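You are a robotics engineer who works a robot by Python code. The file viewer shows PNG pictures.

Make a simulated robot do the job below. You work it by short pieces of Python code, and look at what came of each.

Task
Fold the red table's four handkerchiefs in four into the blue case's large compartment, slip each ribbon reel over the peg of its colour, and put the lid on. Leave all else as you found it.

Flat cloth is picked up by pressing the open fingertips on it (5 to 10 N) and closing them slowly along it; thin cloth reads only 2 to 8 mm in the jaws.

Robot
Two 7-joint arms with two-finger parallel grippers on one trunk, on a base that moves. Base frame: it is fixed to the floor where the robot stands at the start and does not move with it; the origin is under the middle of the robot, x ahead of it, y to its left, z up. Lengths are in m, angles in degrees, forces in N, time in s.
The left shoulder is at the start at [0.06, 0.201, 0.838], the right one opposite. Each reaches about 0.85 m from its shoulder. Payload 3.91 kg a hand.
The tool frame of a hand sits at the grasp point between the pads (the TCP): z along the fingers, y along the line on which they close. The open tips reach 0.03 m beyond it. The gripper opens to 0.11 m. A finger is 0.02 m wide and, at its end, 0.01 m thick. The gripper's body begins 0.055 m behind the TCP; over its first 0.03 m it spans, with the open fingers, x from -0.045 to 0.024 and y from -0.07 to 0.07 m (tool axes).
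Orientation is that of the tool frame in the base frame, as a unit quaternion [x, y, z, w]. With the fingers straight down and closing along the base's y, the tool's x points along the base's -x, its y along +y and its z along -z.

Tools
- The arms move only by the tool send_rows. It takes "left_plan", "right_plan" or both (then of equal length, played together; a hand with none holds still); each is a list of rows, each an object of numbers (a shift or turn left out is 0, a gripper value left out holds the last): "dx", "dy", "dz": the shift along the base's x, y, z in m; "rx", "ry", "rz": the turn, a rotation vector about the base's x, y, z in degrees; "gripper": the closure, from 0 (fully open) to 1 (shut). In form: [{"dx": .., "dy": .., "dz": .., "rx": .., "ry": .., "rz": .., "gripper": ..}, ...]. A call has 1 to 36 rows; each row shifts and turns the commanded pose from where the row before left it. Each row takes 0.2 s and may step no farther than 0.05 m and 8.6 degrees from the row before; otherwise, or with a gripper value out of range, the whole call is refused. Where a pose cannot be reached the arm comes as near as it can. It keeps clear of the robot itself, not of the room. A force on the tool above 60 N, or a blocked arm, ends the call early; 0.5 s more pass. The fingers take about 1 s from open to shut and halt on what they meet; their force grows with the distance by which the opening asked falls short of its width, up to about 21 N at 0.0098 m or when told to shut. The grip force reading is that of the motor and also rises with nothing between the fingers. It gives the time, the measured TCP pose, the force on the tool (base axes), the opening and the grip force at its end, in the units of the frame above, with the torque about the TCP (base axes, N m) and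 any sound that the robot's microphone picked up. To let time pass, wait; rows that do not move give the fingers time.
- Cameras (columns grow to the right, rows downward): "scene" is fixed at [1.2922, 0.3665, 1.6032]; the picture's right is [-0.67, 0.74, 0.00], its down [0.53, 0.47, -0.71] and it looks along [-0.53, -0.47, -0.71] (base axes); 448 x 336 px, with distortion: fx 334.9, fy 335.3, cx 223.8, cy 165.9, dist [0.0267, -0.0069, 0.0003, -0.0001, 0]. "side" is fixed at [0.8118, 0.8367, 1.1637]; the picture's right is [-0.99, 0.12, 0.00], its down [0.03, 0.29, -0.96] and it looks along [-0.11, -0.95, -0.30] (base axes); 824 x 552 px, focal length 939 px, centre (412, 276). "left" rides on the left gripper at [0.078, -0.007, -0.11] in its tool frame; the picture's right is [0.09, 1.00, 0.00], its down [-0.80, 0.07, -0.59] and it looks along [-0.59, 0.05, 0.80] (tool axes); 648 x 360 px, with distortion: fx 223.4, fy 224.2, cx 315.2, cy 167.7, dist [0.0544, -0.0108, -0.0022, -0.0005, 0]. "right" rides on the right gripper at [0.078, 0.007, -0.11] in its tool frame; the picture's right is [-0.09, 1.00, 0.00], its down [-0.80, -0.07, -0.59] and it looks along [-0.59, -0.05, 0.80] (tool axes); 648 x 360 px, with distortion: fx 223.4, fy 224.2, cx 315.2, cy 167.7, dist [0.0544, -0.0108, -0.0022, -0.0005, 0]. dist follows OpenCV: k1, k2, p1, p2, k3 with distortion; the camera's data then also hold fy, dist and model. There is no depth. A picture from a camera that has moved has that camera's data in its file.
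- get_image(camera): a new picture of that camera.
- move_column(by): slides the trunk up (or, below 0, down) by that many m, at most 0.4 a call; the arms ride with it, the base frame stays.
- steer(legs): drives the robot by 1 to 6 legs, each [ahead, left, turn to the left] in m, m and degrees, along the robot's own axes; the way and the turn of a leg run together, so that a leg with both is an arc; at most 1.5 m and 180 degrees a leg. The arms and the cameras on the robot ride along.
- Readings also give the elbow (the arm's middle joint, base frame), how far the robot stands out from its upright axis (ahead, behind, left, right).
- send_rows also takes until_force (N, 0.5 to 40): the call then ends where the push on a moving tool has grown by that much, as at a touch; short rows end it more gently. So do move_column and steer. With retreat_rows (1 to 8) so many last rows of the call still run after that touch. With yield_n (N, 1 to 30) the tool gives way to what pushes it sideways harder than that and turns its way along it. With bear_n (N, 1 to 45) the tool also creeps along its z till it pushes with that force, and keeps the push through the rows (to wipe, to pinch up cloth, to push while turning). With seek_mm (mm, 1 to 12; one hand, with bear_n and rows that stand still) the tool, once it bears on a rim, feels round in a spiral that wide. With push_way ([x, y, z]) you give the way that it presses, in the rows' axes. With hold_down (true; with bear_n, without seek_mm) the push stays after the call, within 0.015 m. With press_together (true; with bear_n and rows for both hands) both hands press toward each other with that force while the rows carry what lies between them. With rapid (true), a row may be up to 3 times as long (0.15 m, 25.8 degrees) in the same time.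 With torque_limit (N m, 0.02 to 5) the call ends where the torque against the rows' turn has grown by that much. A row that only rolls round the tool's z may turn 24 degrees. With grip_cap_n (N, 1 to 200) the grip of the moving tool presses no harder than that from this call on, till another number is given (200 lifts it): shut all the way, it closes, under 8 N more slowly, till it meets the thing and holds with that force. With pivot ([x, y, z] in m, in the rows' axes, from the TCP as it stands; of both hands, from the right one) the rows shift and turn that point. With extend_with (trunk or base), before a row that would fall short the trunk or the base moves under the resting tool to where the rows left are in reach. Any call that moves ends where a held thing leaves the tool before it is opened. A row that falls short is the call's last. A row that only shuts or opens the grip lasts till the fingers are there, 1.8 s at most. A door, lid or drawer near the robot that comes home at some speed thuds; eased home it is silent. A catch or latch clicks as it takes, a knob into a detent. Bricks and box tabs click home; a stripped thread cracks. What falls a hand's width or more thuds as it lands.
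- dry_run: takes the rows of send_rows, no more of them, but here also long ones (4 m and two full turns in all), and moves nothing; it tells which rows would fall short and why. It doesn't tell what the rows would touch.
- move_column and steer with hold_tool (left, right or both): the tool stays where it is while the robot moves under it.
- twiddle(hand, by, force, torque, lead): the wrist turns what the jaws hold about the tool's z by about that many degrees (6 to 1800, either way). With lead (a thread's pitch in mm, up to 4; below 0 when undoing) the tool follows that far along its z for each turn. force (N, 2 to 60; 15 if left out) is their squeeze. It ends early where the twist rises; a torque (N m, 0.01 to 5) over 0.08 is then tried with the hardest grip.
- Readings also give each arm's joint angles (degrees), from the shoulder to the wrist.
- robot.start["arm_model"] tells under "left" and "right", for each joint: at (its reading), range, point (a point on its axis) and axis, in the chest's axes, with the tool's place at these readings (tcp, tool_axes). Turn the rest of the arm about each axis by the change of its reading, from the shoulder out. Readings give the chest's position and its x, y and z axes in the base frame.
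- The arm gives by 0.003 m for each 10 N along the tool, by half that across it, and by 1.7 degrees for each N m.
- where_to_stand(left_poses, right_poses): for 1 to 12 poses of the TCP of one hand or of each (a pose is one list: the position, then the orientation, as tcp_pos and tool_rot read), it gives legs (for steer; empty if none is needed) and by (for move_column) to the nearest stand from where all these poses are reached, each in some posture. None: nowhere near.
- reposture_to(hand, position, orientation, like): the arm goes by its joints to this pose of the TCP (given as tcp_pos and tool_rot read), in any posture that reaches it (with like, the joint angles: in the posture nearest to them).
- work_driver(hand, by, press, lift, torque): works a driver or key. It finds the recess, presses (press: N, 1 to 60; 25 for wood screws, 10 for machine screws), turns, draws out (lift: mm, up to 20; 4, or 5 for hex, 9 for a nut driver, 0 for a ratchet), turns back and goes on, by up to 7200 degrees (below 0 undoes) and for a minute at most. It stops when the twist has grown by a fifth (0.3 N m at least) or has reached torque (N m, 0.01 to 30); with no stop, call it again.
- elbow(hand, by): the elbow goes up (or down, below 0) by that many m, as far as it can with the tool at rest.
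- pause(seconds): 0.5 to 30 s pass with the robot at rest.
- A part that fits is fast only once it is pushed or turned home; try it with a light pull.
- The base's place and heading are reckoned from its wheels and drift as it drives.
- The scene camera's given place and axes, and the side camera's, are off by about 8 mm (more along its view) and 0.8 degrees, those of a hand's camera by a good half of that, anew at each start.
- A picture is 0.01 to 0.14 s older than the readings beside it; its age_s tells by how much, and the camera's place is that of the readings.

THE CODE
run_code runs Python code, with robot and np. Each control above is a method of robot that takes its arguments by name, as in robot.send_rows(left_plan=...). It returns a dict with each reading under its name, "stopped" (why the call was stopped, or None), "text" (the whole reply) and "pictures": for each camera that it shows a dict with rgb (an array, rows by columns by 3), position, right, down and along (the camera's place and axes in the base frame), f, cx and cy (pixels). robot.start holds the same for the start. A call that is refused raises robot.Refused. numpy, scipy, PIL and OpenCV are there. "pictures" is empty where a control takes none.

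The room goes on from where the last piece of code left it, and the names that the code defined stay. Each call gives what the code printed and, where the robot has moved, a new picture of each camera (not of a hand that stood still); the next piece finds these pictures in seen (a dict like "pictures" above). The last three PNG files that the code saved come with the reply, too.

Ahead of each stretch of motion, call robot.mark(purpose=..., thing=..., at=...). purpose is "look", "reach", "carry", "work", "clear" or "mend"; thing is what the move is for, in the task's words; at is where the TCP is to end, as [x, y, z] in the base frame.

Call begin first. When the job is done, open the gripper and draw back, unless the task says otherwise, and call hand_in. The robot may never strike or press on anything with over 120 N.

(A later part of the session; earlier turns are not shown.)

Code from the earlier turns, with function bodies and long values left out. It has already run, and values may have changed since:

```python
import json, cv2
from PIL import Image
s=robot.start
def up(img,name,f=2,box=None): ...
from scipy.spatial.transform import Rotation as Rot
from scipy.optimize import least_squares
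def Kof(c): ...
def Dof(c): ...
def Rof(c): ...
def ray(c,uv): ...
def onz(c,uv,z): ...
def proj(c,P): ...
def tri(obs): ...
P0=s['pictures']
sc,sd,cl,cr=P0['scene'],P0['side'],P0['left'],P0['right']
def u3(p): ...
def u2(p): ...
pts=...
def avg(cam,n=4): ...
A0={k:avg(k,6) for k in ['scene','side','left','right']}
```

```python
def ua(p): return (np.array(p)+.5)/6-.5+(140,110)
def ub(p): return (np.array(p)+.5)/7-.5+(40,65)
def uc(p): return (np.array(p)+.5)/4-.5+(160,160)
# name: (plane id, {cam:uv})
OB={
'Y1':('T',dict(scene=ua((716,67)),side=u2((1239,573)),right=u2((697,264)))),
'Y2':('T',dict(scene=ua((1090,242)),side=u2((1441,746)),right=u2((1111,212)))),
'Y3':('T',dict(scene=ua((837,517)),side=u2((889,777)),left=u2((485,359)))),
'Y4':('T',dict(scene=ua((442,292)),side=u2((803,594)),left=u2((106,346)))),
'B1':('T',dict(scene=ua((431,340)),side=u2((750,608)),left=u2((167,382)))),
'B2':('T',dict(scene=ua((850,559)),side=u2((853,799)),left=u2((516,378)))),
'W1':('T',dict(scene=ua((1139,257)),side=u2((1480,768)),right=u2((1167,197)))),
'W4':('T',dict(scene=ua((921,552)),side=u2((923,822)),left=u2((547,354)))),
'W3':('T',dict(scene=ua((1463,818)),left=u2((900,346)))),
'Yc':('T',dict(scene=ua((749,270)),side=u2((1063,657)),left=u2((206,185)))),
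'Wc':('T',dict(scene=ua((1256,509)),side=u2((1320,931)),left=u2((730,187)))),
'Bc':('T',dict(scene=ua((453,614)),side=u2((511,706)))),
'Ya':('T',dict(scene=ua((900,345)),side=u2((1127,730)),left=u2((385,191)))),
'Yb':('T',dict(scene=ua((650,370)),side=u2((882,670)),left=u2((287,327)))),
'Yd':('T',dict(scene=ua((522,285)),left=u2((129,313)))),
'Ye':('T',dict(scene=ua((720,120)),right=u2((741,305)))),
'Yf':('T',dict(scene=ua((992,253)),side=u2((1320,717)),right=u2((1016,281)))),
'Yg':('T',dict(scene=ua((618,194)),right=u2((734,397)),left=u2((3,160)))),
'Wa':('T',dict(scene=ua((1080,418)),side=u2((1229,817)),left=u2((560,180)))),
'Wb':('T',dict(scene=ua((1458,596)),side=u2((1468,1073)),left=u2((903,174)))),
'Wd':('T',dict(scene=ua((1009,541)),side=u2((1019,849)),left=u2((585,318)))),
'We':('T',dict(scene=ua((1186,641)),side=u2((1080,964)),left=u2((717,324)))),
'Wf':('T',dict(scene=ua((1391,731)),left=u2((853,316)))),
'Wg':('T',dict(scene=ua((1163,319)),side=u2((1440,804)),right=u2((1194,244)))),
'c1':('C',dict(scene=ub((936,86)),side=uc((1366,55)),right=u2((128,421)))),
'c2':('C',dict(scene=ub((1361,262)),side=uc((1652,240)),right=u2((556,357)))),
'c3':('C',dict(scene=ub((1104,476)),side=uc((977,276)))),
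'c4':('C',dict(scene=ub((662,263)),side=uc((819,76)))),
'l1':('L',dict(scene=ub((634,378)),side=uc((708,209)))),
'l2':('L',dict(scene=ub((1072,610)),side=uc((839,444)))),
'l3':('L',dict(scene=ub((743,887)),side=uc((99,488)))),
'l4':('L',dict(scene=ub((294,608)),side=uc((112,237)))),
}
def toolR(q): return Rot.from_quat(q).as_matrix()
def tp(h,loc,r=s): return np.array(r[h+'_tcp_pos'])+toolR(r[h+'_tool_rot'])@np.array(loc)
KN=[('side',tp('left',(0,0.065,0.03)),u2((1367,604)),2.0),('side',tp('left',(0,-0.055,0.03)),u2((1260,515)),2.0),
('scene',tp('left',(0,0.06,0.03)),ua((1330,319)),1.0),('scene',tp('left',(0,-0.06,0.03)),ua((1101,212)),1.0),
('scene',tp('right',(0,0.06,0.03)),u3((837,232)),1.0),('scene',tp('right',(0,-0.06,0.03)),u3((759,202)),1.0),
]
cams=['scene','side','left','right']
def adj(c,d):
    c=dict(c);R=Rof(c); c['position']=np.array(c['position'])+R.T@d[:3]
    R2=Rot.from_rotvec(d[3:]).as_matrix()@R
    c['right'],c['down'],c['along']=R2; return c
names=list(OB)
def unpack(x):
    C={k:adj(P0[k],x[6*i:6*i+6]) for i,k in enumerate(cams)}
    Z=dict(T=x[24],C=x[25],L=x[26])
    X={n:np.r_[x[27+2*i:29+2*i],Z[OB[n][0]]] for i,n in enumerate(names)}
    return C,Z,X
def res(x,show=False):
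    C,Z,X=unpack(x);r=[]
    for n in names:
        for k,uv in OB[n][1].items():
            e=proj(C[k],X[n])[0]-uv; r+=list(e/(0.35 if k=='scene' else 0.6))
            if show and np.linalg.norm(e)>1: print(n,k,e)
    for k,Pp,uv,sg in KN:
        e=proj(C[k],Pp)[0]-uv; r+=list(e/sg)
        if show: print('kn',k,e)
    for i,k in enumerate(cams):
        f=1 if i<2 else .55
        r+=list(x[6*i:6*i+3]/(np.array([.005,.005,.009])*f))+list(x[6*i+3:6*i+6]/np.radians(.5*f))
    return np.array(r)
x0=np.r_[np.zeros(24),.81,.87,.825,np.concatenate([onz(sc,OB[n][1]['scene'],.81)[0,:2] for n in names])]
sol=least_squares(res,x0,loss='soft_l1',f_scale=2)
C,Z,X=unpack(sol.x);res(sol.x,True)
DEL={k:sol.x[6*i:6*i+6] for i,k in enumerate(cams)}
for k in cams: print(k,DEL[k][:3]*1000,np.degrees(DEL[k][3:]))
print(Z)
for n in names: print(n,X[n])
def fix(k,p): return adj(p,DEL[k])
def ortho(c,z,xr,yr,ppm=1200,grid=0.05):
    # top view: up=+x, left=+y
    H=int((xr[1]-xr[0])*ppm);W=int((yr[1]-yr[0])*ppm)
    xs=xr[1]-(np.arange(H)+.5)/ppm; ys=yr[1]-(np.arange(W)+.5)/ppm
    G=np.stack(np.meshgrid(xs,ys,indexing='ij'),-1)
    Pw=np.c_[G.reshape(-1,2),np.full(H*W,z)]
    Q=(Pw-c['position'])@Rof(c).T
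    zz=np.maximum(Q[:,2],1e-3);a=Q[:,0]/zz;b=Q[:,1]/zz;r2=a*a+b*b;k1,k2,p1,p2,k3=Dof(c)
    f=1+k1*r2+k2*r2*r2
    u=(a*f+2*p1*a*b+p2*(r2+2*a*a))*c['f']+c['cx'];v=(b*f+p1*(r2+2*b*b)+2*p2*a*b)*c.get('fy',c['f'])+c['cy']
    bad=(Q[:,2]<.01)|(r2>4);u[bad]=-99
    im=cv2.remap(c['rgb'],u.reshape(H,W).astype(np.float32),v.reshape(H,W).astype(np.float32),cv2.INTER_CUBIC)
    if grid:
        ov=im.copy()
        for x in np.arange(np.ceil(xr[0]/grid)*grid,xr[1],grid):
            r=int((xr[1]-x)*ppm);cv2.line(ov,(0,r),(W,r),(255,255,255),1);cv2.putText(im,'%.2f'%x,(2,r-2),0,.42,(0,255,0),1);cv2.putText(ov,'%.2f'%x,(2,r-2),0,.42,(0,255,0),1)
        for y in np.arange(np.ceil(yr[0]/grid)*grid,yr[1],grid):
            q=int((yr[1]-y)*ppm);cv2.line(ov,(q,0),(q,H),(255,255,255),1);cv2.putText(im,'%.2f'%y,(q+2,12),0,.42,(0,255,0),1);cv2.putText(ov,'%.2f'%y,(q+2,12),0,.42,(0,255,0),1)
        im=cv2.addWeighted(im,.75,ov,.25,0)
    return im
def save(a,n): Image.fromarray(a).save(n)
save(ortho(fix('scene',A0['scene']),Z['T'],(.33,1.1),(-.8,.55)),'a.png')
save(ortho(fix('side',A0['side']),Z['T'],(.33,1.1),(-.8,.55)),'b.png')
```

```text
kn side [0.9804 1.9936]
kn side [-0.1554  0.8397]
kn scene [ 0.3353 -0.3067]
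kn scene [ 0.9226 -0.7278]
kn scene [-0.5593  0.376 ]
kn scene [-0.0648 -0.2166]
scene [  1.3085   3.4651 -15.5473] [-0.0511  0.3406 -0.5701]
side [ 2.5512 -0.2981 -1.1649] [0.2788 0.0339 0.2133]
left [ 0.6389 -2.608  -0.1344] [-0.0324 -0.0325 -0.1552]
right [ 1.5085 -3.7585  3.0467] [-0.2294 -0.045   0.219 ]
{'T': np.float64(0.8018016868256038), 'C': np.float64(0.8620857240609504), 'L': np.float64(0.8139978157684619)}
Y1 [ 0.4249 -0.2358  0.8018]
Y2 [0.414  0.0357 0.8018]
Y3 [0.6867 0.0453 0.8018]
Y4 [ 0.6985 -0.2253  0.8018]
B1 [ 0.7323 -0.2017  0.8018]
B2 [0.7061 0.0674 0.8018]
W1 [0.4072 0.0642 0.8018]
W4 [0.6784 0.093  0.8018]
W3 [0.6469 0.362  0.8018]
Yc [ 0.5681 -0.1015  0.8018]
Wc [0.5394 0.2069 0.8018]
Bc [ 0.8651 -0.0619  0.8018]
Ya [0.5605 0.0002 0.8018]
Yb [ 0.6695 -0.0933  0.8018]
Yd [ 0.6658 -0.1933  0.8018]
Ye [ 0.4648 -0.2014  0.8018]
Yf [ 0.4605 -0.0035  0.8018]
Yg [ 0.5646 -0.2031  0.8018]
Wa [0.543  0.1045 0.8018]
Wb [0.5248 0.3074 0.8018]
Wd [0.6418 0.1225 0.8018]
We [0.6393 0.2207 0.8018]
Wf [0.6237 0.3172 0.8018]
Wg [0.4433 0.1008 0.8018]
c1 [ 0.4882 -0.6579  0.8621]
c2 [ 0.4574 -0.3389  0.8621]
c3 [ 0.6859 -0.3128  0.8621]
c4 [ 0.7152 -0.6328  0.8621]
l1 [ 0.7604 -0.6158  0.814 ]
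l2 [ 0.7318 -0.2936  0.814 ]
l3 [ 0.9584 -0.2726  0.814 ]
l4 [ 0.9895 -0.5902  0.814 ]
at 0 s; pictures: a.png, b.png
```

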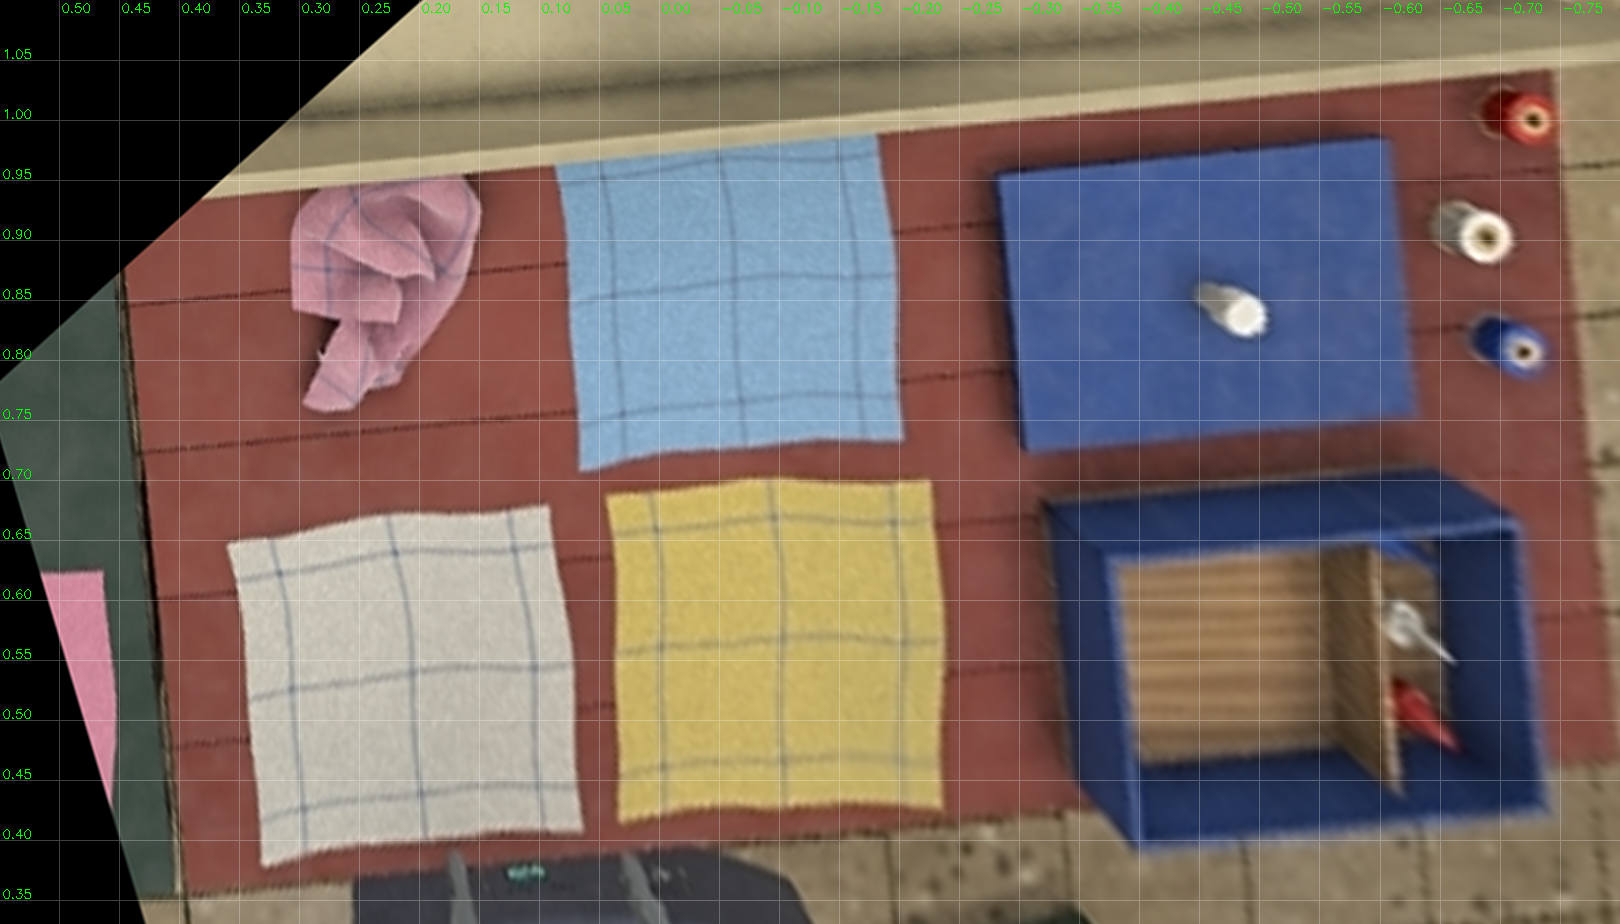

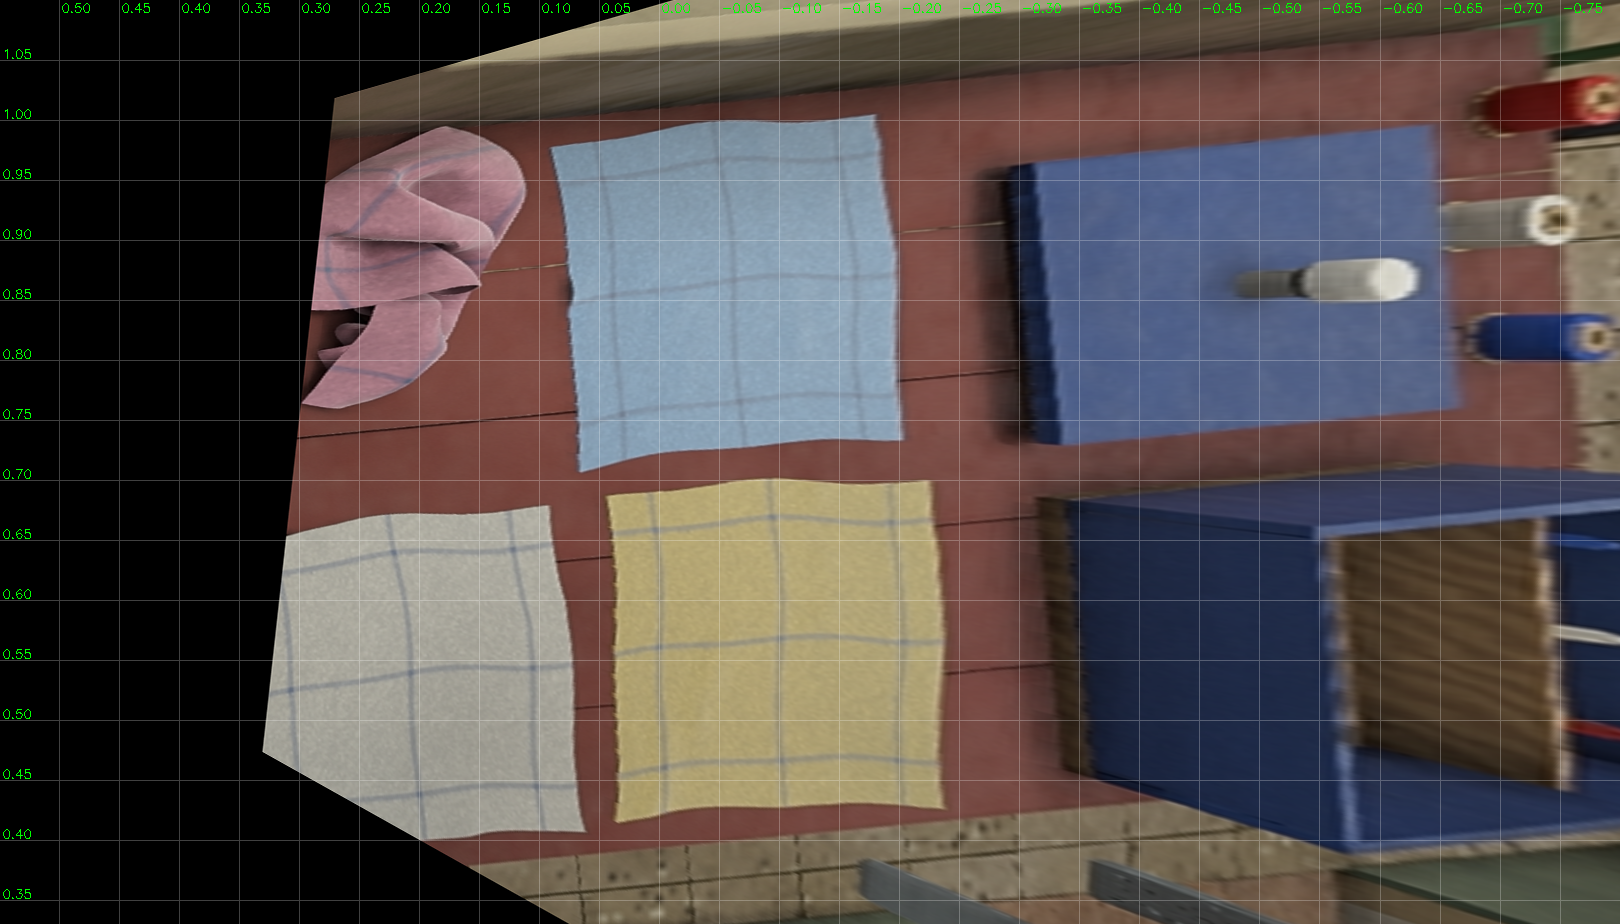

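```python
from scipy.interpolate import PchipInterpolator, CubicSpline
R0=np.diag([-1.,1,-1])
def Rz(a): return Rot.from_euler('z',a,degrees=True).as_matrix()
def ori(yaw,lean=0,leandir=0):
    # hand leans (wrist displaced) by lean deg toward the horizontal direction leandir (deg)
    ax=np.array([-np.sin(np.radians(leandir)),np.cos(np.radians(leandir)),0])
    return Rot.from_rotvec(ax*np.radians(lean)).as_matrix()@Rz(yaw)@R0
ST={'r':s}
GR={'left':0.0,'right':0.0}
def cur(h):
    r=ST['r']; return np.array(r[h+'_tcp_pos'],float),toolR(r[h+'_tool_rot'])
def g(w): return float(np.clip(1-w/0.11,0,1))
def dense(h,wps,start=None,M=400):
    p0,Ra=start if start is not None else cur(h)
    Ps=[p0];Rs=[Ra];Gs=[GR[h]]
    for w in wps:
        Ps.append(np.array(w[0],float) if w[0] is not None else Ps[-1]);Rs.append(w[1] if len(w)>1 and w[1] is not None else Rs[-1]);Gs.append(w[2] if len(w)>2 and w[2] is not None else Gs[-1])
    return np.array(Ps),Rs,np.array(Gs)
def mkrows(plans,v=0.04,w=7.5,n=None,ease=True,start=None):
    # plans: {hand:[(pos,R,grip),...]} same number of waypoints for both hands
    D={h:dense(h,wps,None if start is None else start[h]) for h,wps in plans.items()}
    seg=None
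    for h,(Ps,Rs,Gs) in D.items():
        d=np.array([max(np.linalg.norm(Ps[i+1]-Ps[i])/v,np.degrees(Rot.from_matrix(Rs[i+1]@Rs[i].T).magnitude())/w,abs(Gs[i+1]-Gs[i])/0.2,0.05) for i in range(len(Ps)-1)])
        seg=d if seg is None else np.maximum(seg,d)
    T=np.r_[0,np.cumsum(seg)]
    N=n or int(np.ceil(T[-1]+(1.2 if ease else 0)))
    while True:
        k=np.ones(N)
        if ease and N>=4: k[0]=k[-1]=.45; k[1]=k[-2]=min(1,.9)
        t=np.r_[0,np.cumsum(k)]/k.sum()*T[-1]
        out={};ok=True
        for h,(Ps,Rs,Gs) in D.items():
            p=PchipInterpolator(T,Ps)(t);gg=np.interp(t,T,Gs)
            from scipy.spatial.transform import Slerp
            rr=Slerp(T,Rot.from_matrix(np.array(Rs)))(np.clip(t,0,T[-1]))
            rows=[]
            for i in range(N):
                dp=p[i+1]-p[i];dr=np.degrees((rr[i+1]*rr[i].inv()).as_rotvec())
                if np.linalg.norm(dp)>.0495 or np.linalg.norm(dr)>8.5: ok=False
                rows.append(dict(dx=float(dp[0]),dy=float(dp[1]),dz=float(dp[2]),rx=float(dr[0]),ry=float(dr[1]),rz=float(dr[2]),gripper=float(np.clip(gg[i+1],0,1))))
            out[h]=rows
        if ok: return out
        N+=1
def rep(r,hands=('left','right')):
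    print('t',r['time_s'],'stopped:',r['stopped'])
    for h in hands:
        Rm=toolR(r[h+'_tool_rot'])
        print(' ',h,np.array(r[h+'_tcp_pos']),'z-axis',Rm[:,2].round(3),'x-axis',Rm[:,0].round(3),'F',r[h+'_contact_force'],'w',r[h+'_gripper_width'],'gf',r[h+'_grasp_force'],'q',r[h+'_joint angles'])
    extra=[l for l in r['text'].split('\n') if not any(l.startswith(k) for k in ('time_s','left_','right_','trunk','robot x','stands','chest'))]
    if extra: print('  ',extra)
def send(rows,quiet=False,**kw):
    N=len(next(iter(rows.values())))
    for i in range(0,N,36):
        r=robot.send_rows(**{h+'_plan':x[i:i+36] for h,x in rows.items()},**kw)
        ST['r']=r
        for h,x in rows.items():
            for row in x[i:i+36]:
                if 'gripper' in row: GR[h]=row['gripper']
        if r['stopped']: break
    if not quiet or r['stopped']: rep(r,list(rows))
    return r
def go(left=None,right=None,v=0.04,w=7.5,n=None,ease=True,quiet=False,**kw):
    plans={h:x for h,x in (('left',left),('right',right)) if x}
    return send(mkrows(plans,v,w,n,ease),quiet,**kw)
def dry(left=None,right=None,v=0.049,w=8.4):
    plans={h:x for h,x in (('left',left),('right',right)) if x}
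    rows={}
    for h,wps in plans.items():
        Ps,Rs,Gs=dense(h,wps);rows[h]=[]
        for i in range(len(Ps)-1):
            dp=Ps[i+1]-Ps[i];dr=np.degrees(Rot.from_matrix(Rs[i+1]@Rs[i].T).as_rotvec())
            rows[h].append(dict(dx=float(dp[0]),dy=float(dp[1]),dz=float(dp[2]),rx=float(dr[0]),ry=float(dr[1]),rz=float(dr[2])))
    r=robot.dry_run(**{h+'_plan':x for h,x in rows.items()}); print(r['text']); return r
ZT=0.80
r=dry(left=[((.556,0,.84),ori(-87.6)),((.63,0,1.0),ori(-87.6)),((.47,0,.85),ori(-87.6,35,180))],
    right=[((.563,-.19,.84),ori(92.4)),((.637,-.19,1.0),ori(92.4)),((.477,-.19,.85),ori(92.4,35,180))])
print(r.keys())
r=dry(right=[((.53,-.1,.84),ori(2.4)),((.53,-.1,1.04),ori(2.4)),((.58,-.36,1.04),ori(5)),((.58,-.5,.86),ori(5,20,-85))])
```

```text
left hand would fall short: row 2 (row 2: joint 6 at its end (1 is at the shoulder); short by 0.072 m and 0.0 degrees; another posture of the arm reaches the last pose; with extend_with the robot looks for a place from which the rows are in reach)
right hand would fall short: row 2 (row 2: joint 6 at its end (1 is at the shoulder); short by 0.043 m and 0.0 degrees; another posture of the arm reaches the last pose; with extend_with the robot looks for a place from which the rows are in reach)
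dict_keys(['stopped', 'text', 'left hand would fall short', 'right hand would fall short', 'pictures'])
right hand would fall short: row 3, 4 (row 3: joint 6 at its end (1 is at the shoulder); short by 0.177 m and 2.0 degrees; the last pose is in reach with the trunk moved by 0.1 m; with extend_with the robot looks for a place from which the rows are in reach)
at 0 s; pictures: scene, side
```

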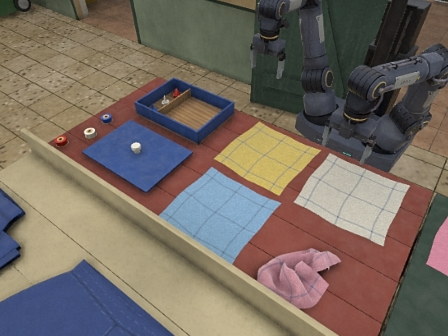

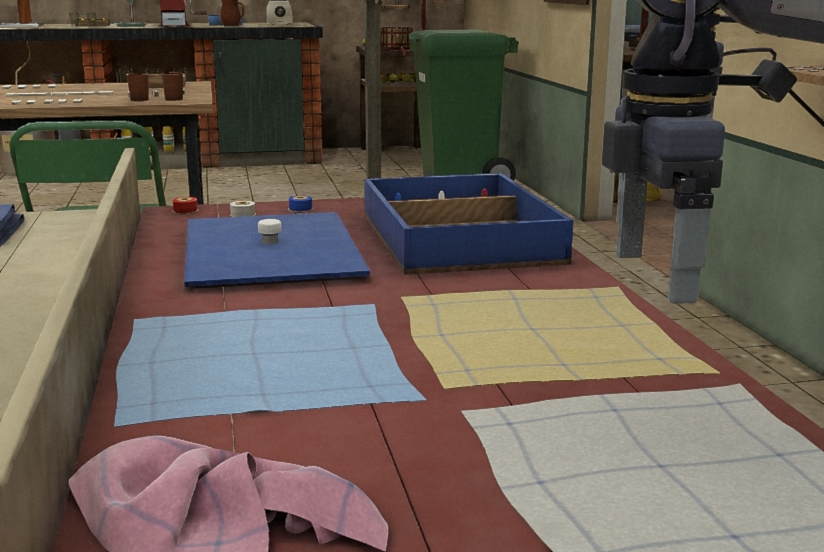

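```python
robot.mark(purpose='reach',thing='yellow handkerchief',at=[0.556,0.0,0.84])
r=robot.move_column(by=0.27,hold_tool='both');ST['r']=r;print(r['text'])
r=dry(left=[((.556,0,.84),ori(-87.6)),((.63,0,1.0),ori(-87.6)),((.47,0,.85),ori(-87.6,35,180))],
    right=[((.563,-.19,.84),ori(92.4)),((.637,-.19,1.0),ori(92.4)),((.477,-.19,.85),ori(92.4,35,180))])
r=dry(right=[((.53,-.1,.84),ori(2.4)),((.53,-.1,1.04),ori(2.4)),((.58,-.36,1.04),ori(5)),((.58,-.5,.86),ori(5,20,-85))])
```

```text
time_s: 4.5
left_tcp_pos: [0.5341, 0.1453, 0.9659]
left_tool_rot: [-0.001, 1.0, 0.0, 0.0]
left_contact_force: [0.2, 0.1, 0.2]
left_moment: [-0.01, 0.03, -0.01]
left_gripper_width: 0.1101
left_grasp_force: 0.1
left_joint angles: [-14.8, 45.0, -9.0, 85.0, -16.7, 54.3, 18.5]
left_elbow: [0.291, 0.2259, 1.354]
right_tcp_pos: [0.3478, -0.2789, 0.9946]
right_tool_rot: [0.001, 1.0, 0.0, -0.001]
right_contact_force: [0.0, -0.1, -0.1]
right_moment: [0.02, 0.0, 0.0]
right_gripper_width: 0.1101
right_grasp_force: 0.0
right_joint angles: [4.7, 11.2, -3.8, 123.2, -27.2, 45.8, 10.8]
right_elbow: [0.126, -0.32, 1.418]
trunk travel left (down, up): [-0.552, 0.038]
robot x, y, heading: [-0.0011, 0.0, -0.0]
stands out: [0.59, 0.29, 0.29, 0.38]
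chest position: [0.0022, -0.0005, 1.108]
chest axes: [[1.0, 0.0, -0.0019], [0.0, 1.0, 0.0004], [0.0019, -0.0004, 1.0]]
every row is in reach
every row is in reach
at 5 s; pictures: scene, side
```

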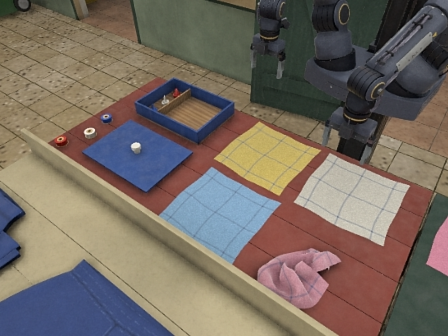

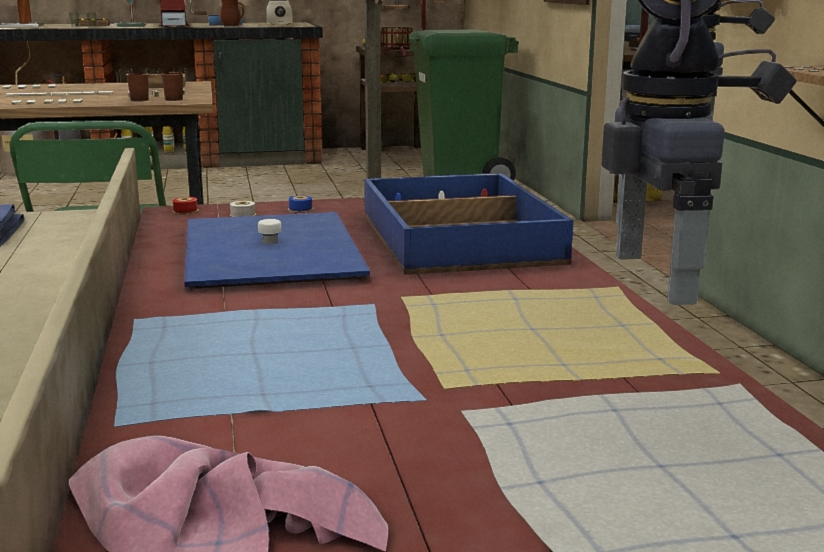

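```python
YL=np.array([.556,0.0]);YR=np.array([.5635,-.190])
robot.mark(purpose='reach',thing='yellow handkerchief',at=[0.556,0.0,0.842])
r=go(left=[((.553,.02,.90),ori(-75),g(.055)),((*YL,.842),ori(-87.6),g(.045))],
     right=[((.545,-.198,.905),ori(80),g(.055)),((*YR,.842),ori(92.4),g(.045))])
```

```text
t 8.7 stopped: None
  left [0.5546 0.0005 0.8435] z-axis [-0.003 -0.006 -1.   ] x-axis [-0.04   0.999 -0.006] F [0.1, 0.0, 0.4] w 0.0447 gf 0.0 q [-13.8, 70.5, 8.9, 69.5, -35.2, 52.3, -45.6]
  right [ 0.5633 -0.1903  0.8438] z-axis [-0.003  0.003 -1.   ] x-axis [ 0.042 -0.999 -0.003] F [0.0, 0.2, 0.1] w 0.0441 gf 0.0 q [8.7, 60.0, 12.6, 78.3, -42.0, 49.9, -65.0]
   ["left joints allow a turn about the tool's z of: [140.0, -260.0]", "right joints allow a turn about the tool's z of: [300.0, -120.0]"]
at 9 s; pictures: scene, right, left, side
```

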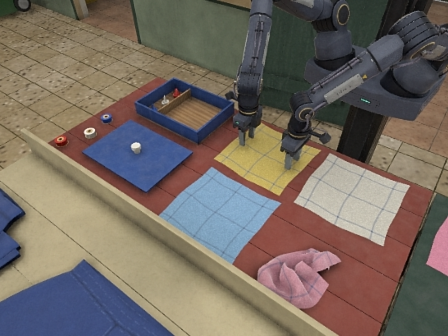

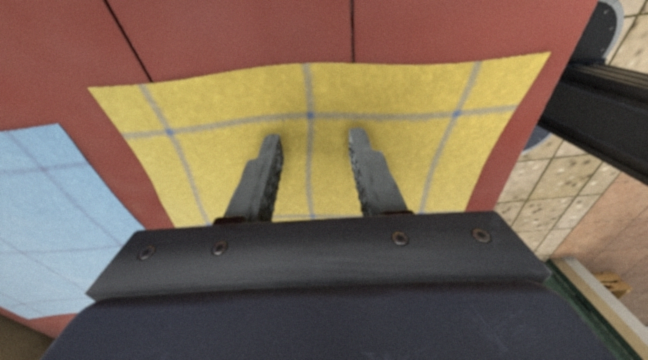

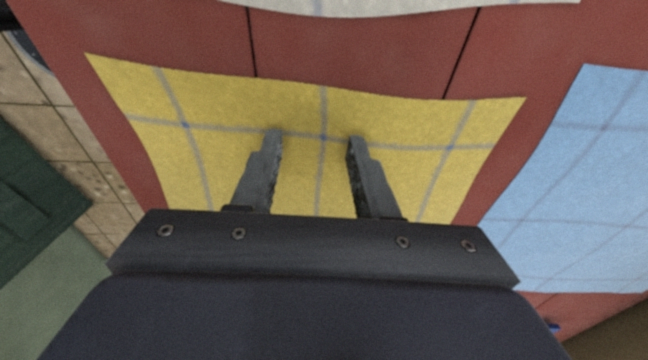

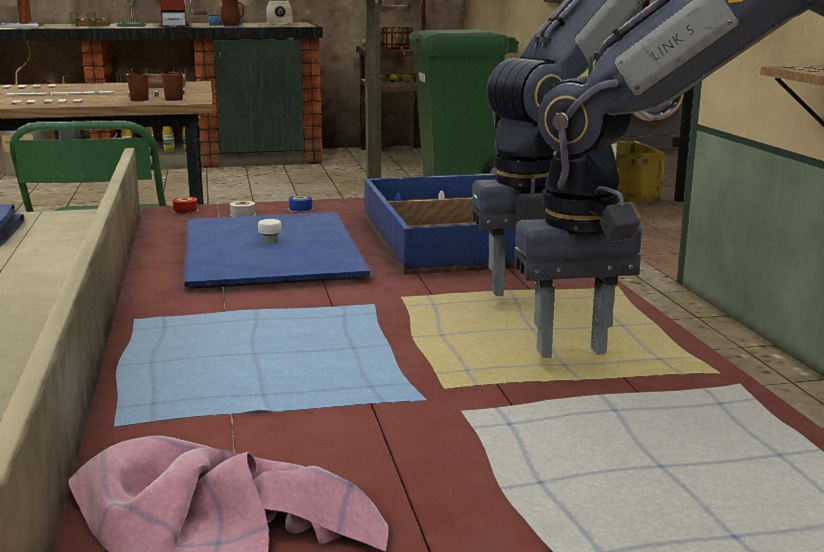

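```python
L=fix('left',seen['left']);Rr=fix('right',seen['right'])
print(onz(L,[(85,52),(526,97),(322,137)],.801));print(onz(Rr,[(88,87),(551,51),(310,116)],.801))
H1={'left':seen['left'],'right':seen['right']}
robot.mark(purpose='work',thing='yellow handkerchief',at=[0.556,0.0,0.831])
still=lambda n:[dict(dz=0.0) for i in range(n)]
r=send({'left':[dict(dx=.0014,dz=-.005)]+still(4),'right':[dict(dz=-.005)]+still(4)},bear_n=7)
```

```text
[[ 0.4153  0.0357  0.801 ]
 [ 0.6897  0.0444  0.801 ]
 [ 0.5612 -0.0008  0.801 ]]
[[ 0.7016 -0.2297  0.801 ]
 [ 0.4239 -0.2379  0.801 ]
 [ 0.5645 -0.2063  0.801 ]]
t 9.9 stopped: None
  left [0.5562 0.0004 0.8312] z-axis [ 0.    -0.006 -1.   ] x-axis [-0.04   0.999 -0.006] F [-1.3, -0.3, 8.6] w 0.0447 gf 0.0 q [-13.6, 72.3, 8.5, 68.3, -35.5, 51.4, -45.7]
  right [ 0.5632 -0.1899  0.8315] z-axis [ 0.001  0.004 -1.   ] x-axis [ 0.042 -0.999 -0.004] F [-0.8, 0.0, 8.9] w 0.0441 gf 0.0 q [8.8, 61.6, 12.0, 77.8, -42.6, 48.4, -64.6]
   ["left joints allow a turn about the tool's z of: [140.0, -260.0]", "right joints allow a turn about the tool's z of: [300.0, -120.0]"]
at 10 s; pictures: scene, right, left, side
```

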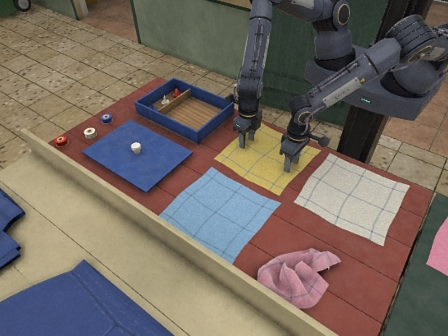

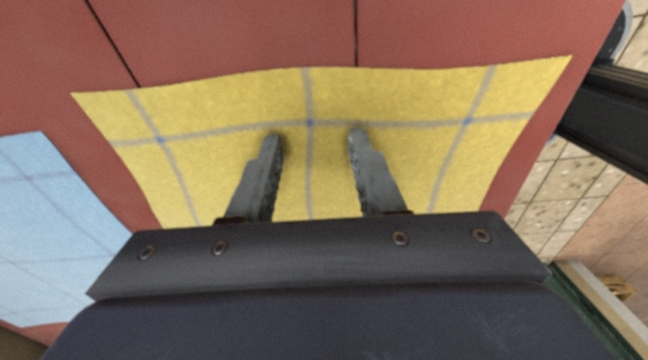

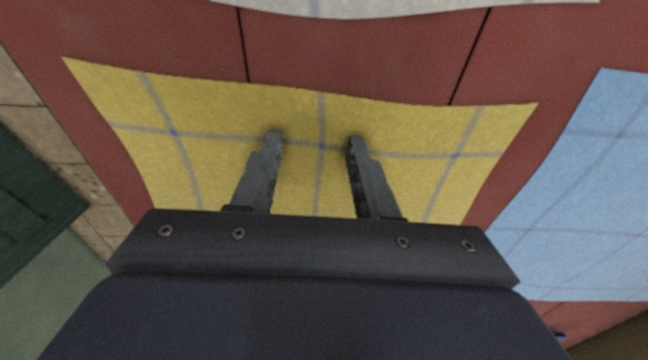

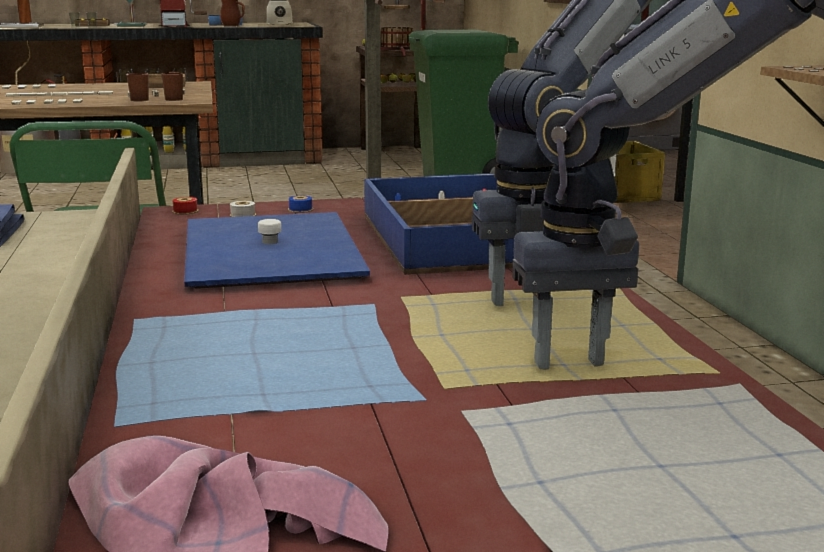

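```python
def closing(h,n=8,hold=2):
    return [dict(gripper=float(x)) for x in np.linspace(GR[h],1,n+1)[1:]]+[dict(gripper=1.0)]*hold
robot.mark(purpose='work',thing='yellow handkerchief',at=[0.556,0.0,0.831])
r=send({'left':closing('left'),'right':closing('right')},bear_n=7)
```

```text
t 19.1 stopped: None
  left [0.5566 0.0004 0.8312] z-axis [ 0.003  0.    -1.   ] x-axis [-0.04   0.999 -0.   ] F [0.6, -0.6, 6.6] w 0.0021 gf 20.1 q [-13.8, 72.1, 8.2, 68.6, -35.7, 51.2, -45.5]
  right [ 0.5636 -0.1897  0.8315] z-axis [ 0.007  0.002 -1.   ] x-axis [ 0.04  -0.999 -0.001] F [0.6, -0.6, 6.4] w 0.0021 gf 18.4 q [8.6, 61.4, 11.8, 78.1, -42.6, 48.0, -64.2]
   ["left joints allow a turn about the tool's z of: [140.0, -260.0]", "right joints allow a turn about the tool's z of: [300.0, -120.0]"]
at 19 s; pictures: scene, right, left, side
```

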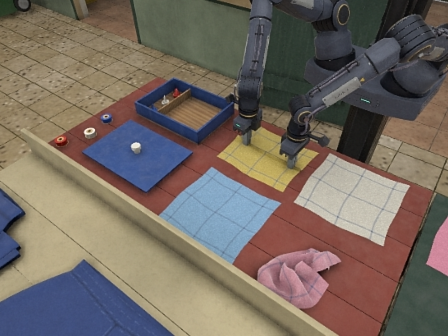

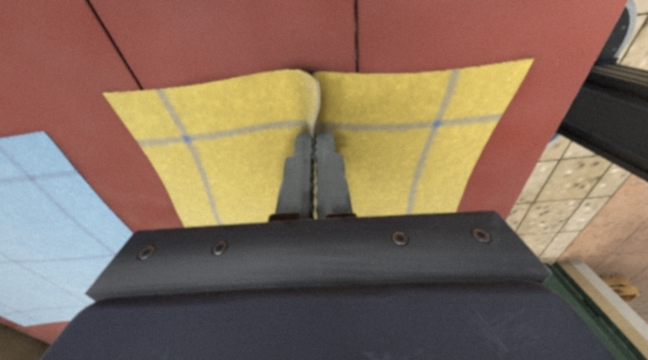

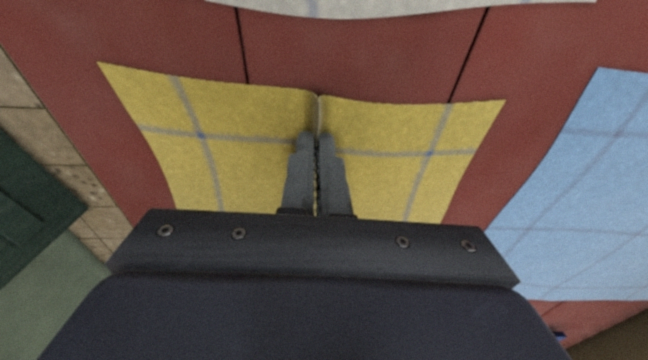

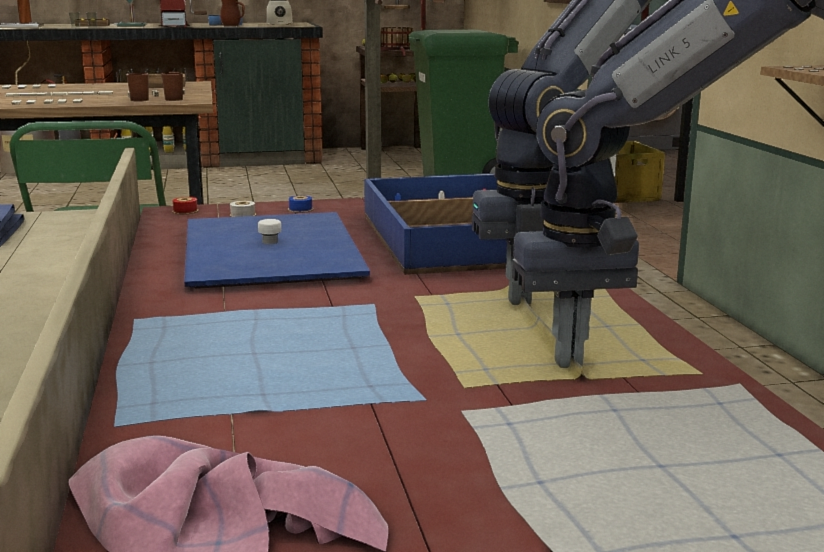

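```python
robot.mark(purpose='work',thing='yellow handkerchief',at=[0.62,0.0,0.965])
r=go(left=[((.558,0.0005,.87),),((.58,0.001,.935),),((.62,.003,.965),)],
     right=[((.565,-.1897,.87),),((.587,-.189,.935),),((.627,-.187,.965),)],v=.02)
```

```text
t 21.6 stopped: None
  left [0.6196 0.0028 0.9617] z-axis [ 0.003  0.    -1.   ] x-axis [-0.04   0.999 -0.   ] F [0.2, 0.1, 0.0] w 0.0018 gf 20.3 q [-15.8, 68.3, 11.8, 48.3, -31.1, 73.8, -55.4]
  right [ 0.6258 -0.1866  0.9619] z-axis [ 0.001  0.004 -1.   ] x-axis [ 0.04  -0.999 -0.004] F [-0.2, -0.1, -0.2] w 0.0018 gf 18.4 q [4.2, 57.3, 16.4, 59.2, -36.0, 70.3, -73.0]
   ["left joints allow a turn about the tool's z of: [120.0, -250.0]", "right joints allow a turn about the tool's z of: [280.0, -100.0]"]
at 22 s; pictures: scene, right, left, side
```

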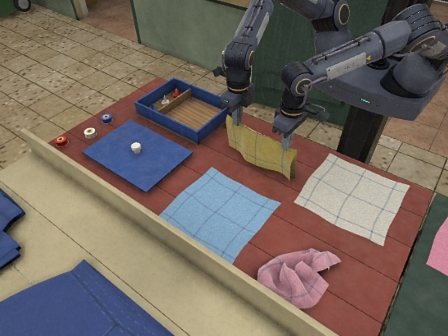

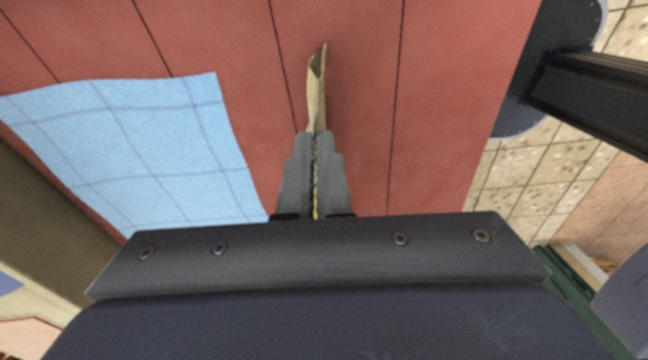

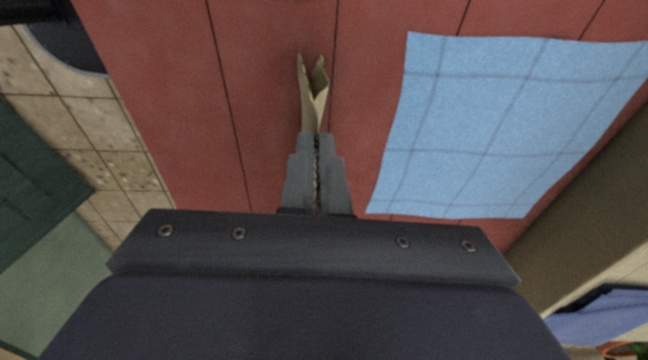

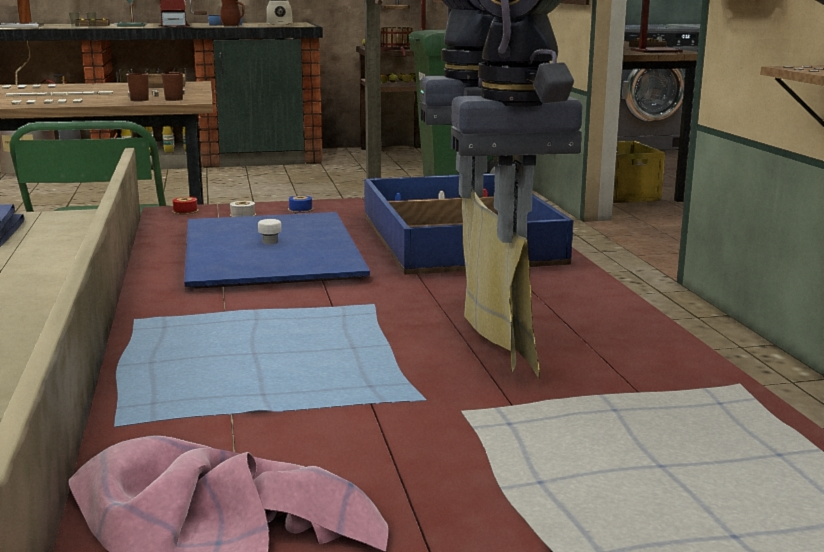

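```python
def tipw(tip,R,gr=None): return (np.array(tip,float)-0.03*R[:,2],R,gr)
def lay(p0,yaw,dirdeg,prof):
    d=np.array([np.cos(np.radians(dirdeg)),np.sin(np.radians(dirdeg))])
    return [tipw((*(np.array(p0[:2])+a*d),z),ori(yaw,le,dirdeg)) for a,z,le in prof]
prof=[(.02,.912,5),(.055,.885,15),(.10,.85,27),(.145,.818,35)]
robot.mark(purpose='work',thing='yellow handkerchief',at=[0.458,-0.004,0.843])
r=go(left=lay(cur('left')[0],-87.6,182.4,prof),right=lay(cur('right')[0],92.4,182.4,prof),v=.016)
```

```text
t 25.6 stopped: None
  left [ 0.4574 -0.0034  0.843 ] z-axis [ 0.572  0.021 -0.82 ] x-axis [-0.044  0.999 -0.005] F [-0.9, -0.4, 2.4] w 0.0018 gf 20.7 q [-30.3, 63.8, 0.2, 112.7, -118.2, 38.8, 53.7]
  right [ 0.464  -0.1933  0.8431] z-axis [ 0.574  0.029 -0.818] x-axis [ 0.046 -0.999 -0.003] F [1.0, 0.6, 0.5] w 0.0018 gf 18.0 q [-42.0, 74.1, -56.7, 125.1, -33.3, -42.3, -34.6]
   ["left joints allow a turn about the tool's z of: [0.0, -180.0]", "right joints allow a turn about the tool's z of: [360.0, 0.0]"]
at 26 s; pictures: scene, right, left, side
```

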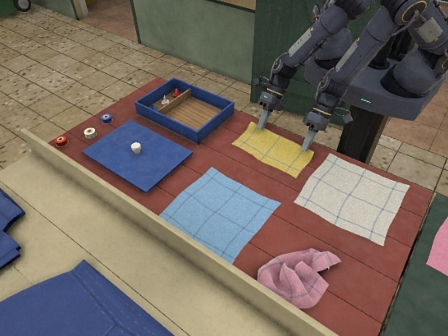

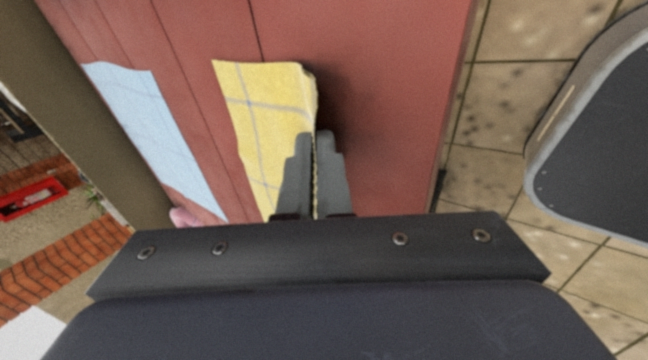

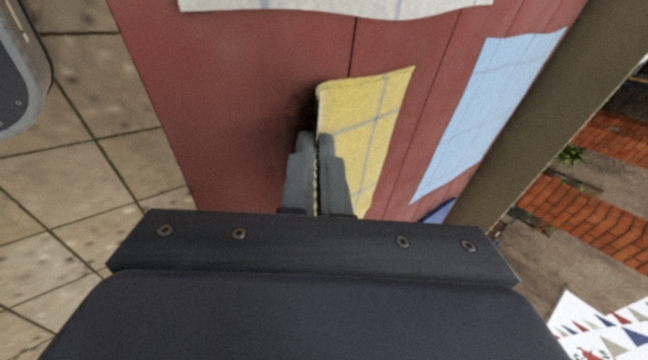

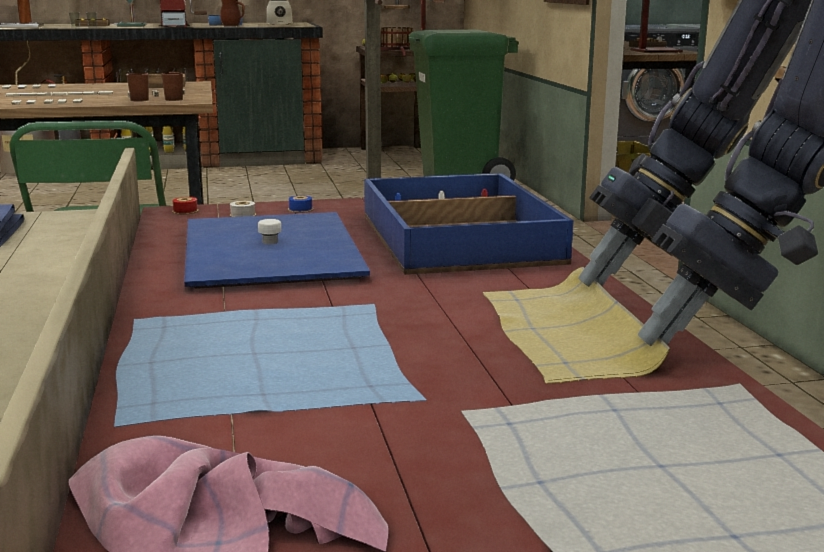

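```python
robot.mark(purpose='clear',thing='yellow handkerchief',at=[0.43,-0.005,0.89])
def rel(h,w=.022,back=.045):
    p,Rm=cur(h); d=-Rm[:,2]
    rows=[dict(gripper=g(w))]
    for a in (.004,.008,.012,.012,.009):
        a*=back/.045
        rows.append(dict(dx=float(a*d[0]),dy=float(a*d[1]),dz=float(a*d[2]),gripper=g(w)))
    return rows
r=send({'left':rel('left'),'right':rel('right')})
def tops(z=.802,xr=(.38,.75),yr=(-.3,.42),ppm=1800,cams=('scene','side'),n=4):
    out=[]
    for k in cams: out.append(ortho(fix(k,avg(k,n)),z,xr,yr,ppm))
    return np.concatenate(out,0)
save(tops(xr=(.40,.68),yr=(-.3,.15),ppm=2400),'a.png')
```

```text
t 27.7 stopped: None
  left [ 0.4314 -0.004   0.8793] z-axis [ 0.571  0.022 -0.821] x-axis [-0.042  0.999 -0.003] F [-1.0, -0.3, 1.9] w 0.0219 gf 0.1 q [-34.3, 57.2, 0.6, 118.4, -112.5, 38.8, 51.8]
  right [ 0.438  -0.1949  0.8794] z-axis [ 0.572  0.029 -0.82 ] x-axis [ 0.046 -0.999 -0.003] F [0.6, 0.4, 0.7] w 0.0219 gf 0.0 q [-46.2, 67.0, -59.8, 131.9, -36.8, -41.3, -35.6]
   ["left joints allow a turn about the tool's z of: [20.0, -180.0]", "right joints allow a turn about the tool's z of: [360.0, -10.0]"]
at 28 s; pictures: scene, right, left, side, a.png
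```

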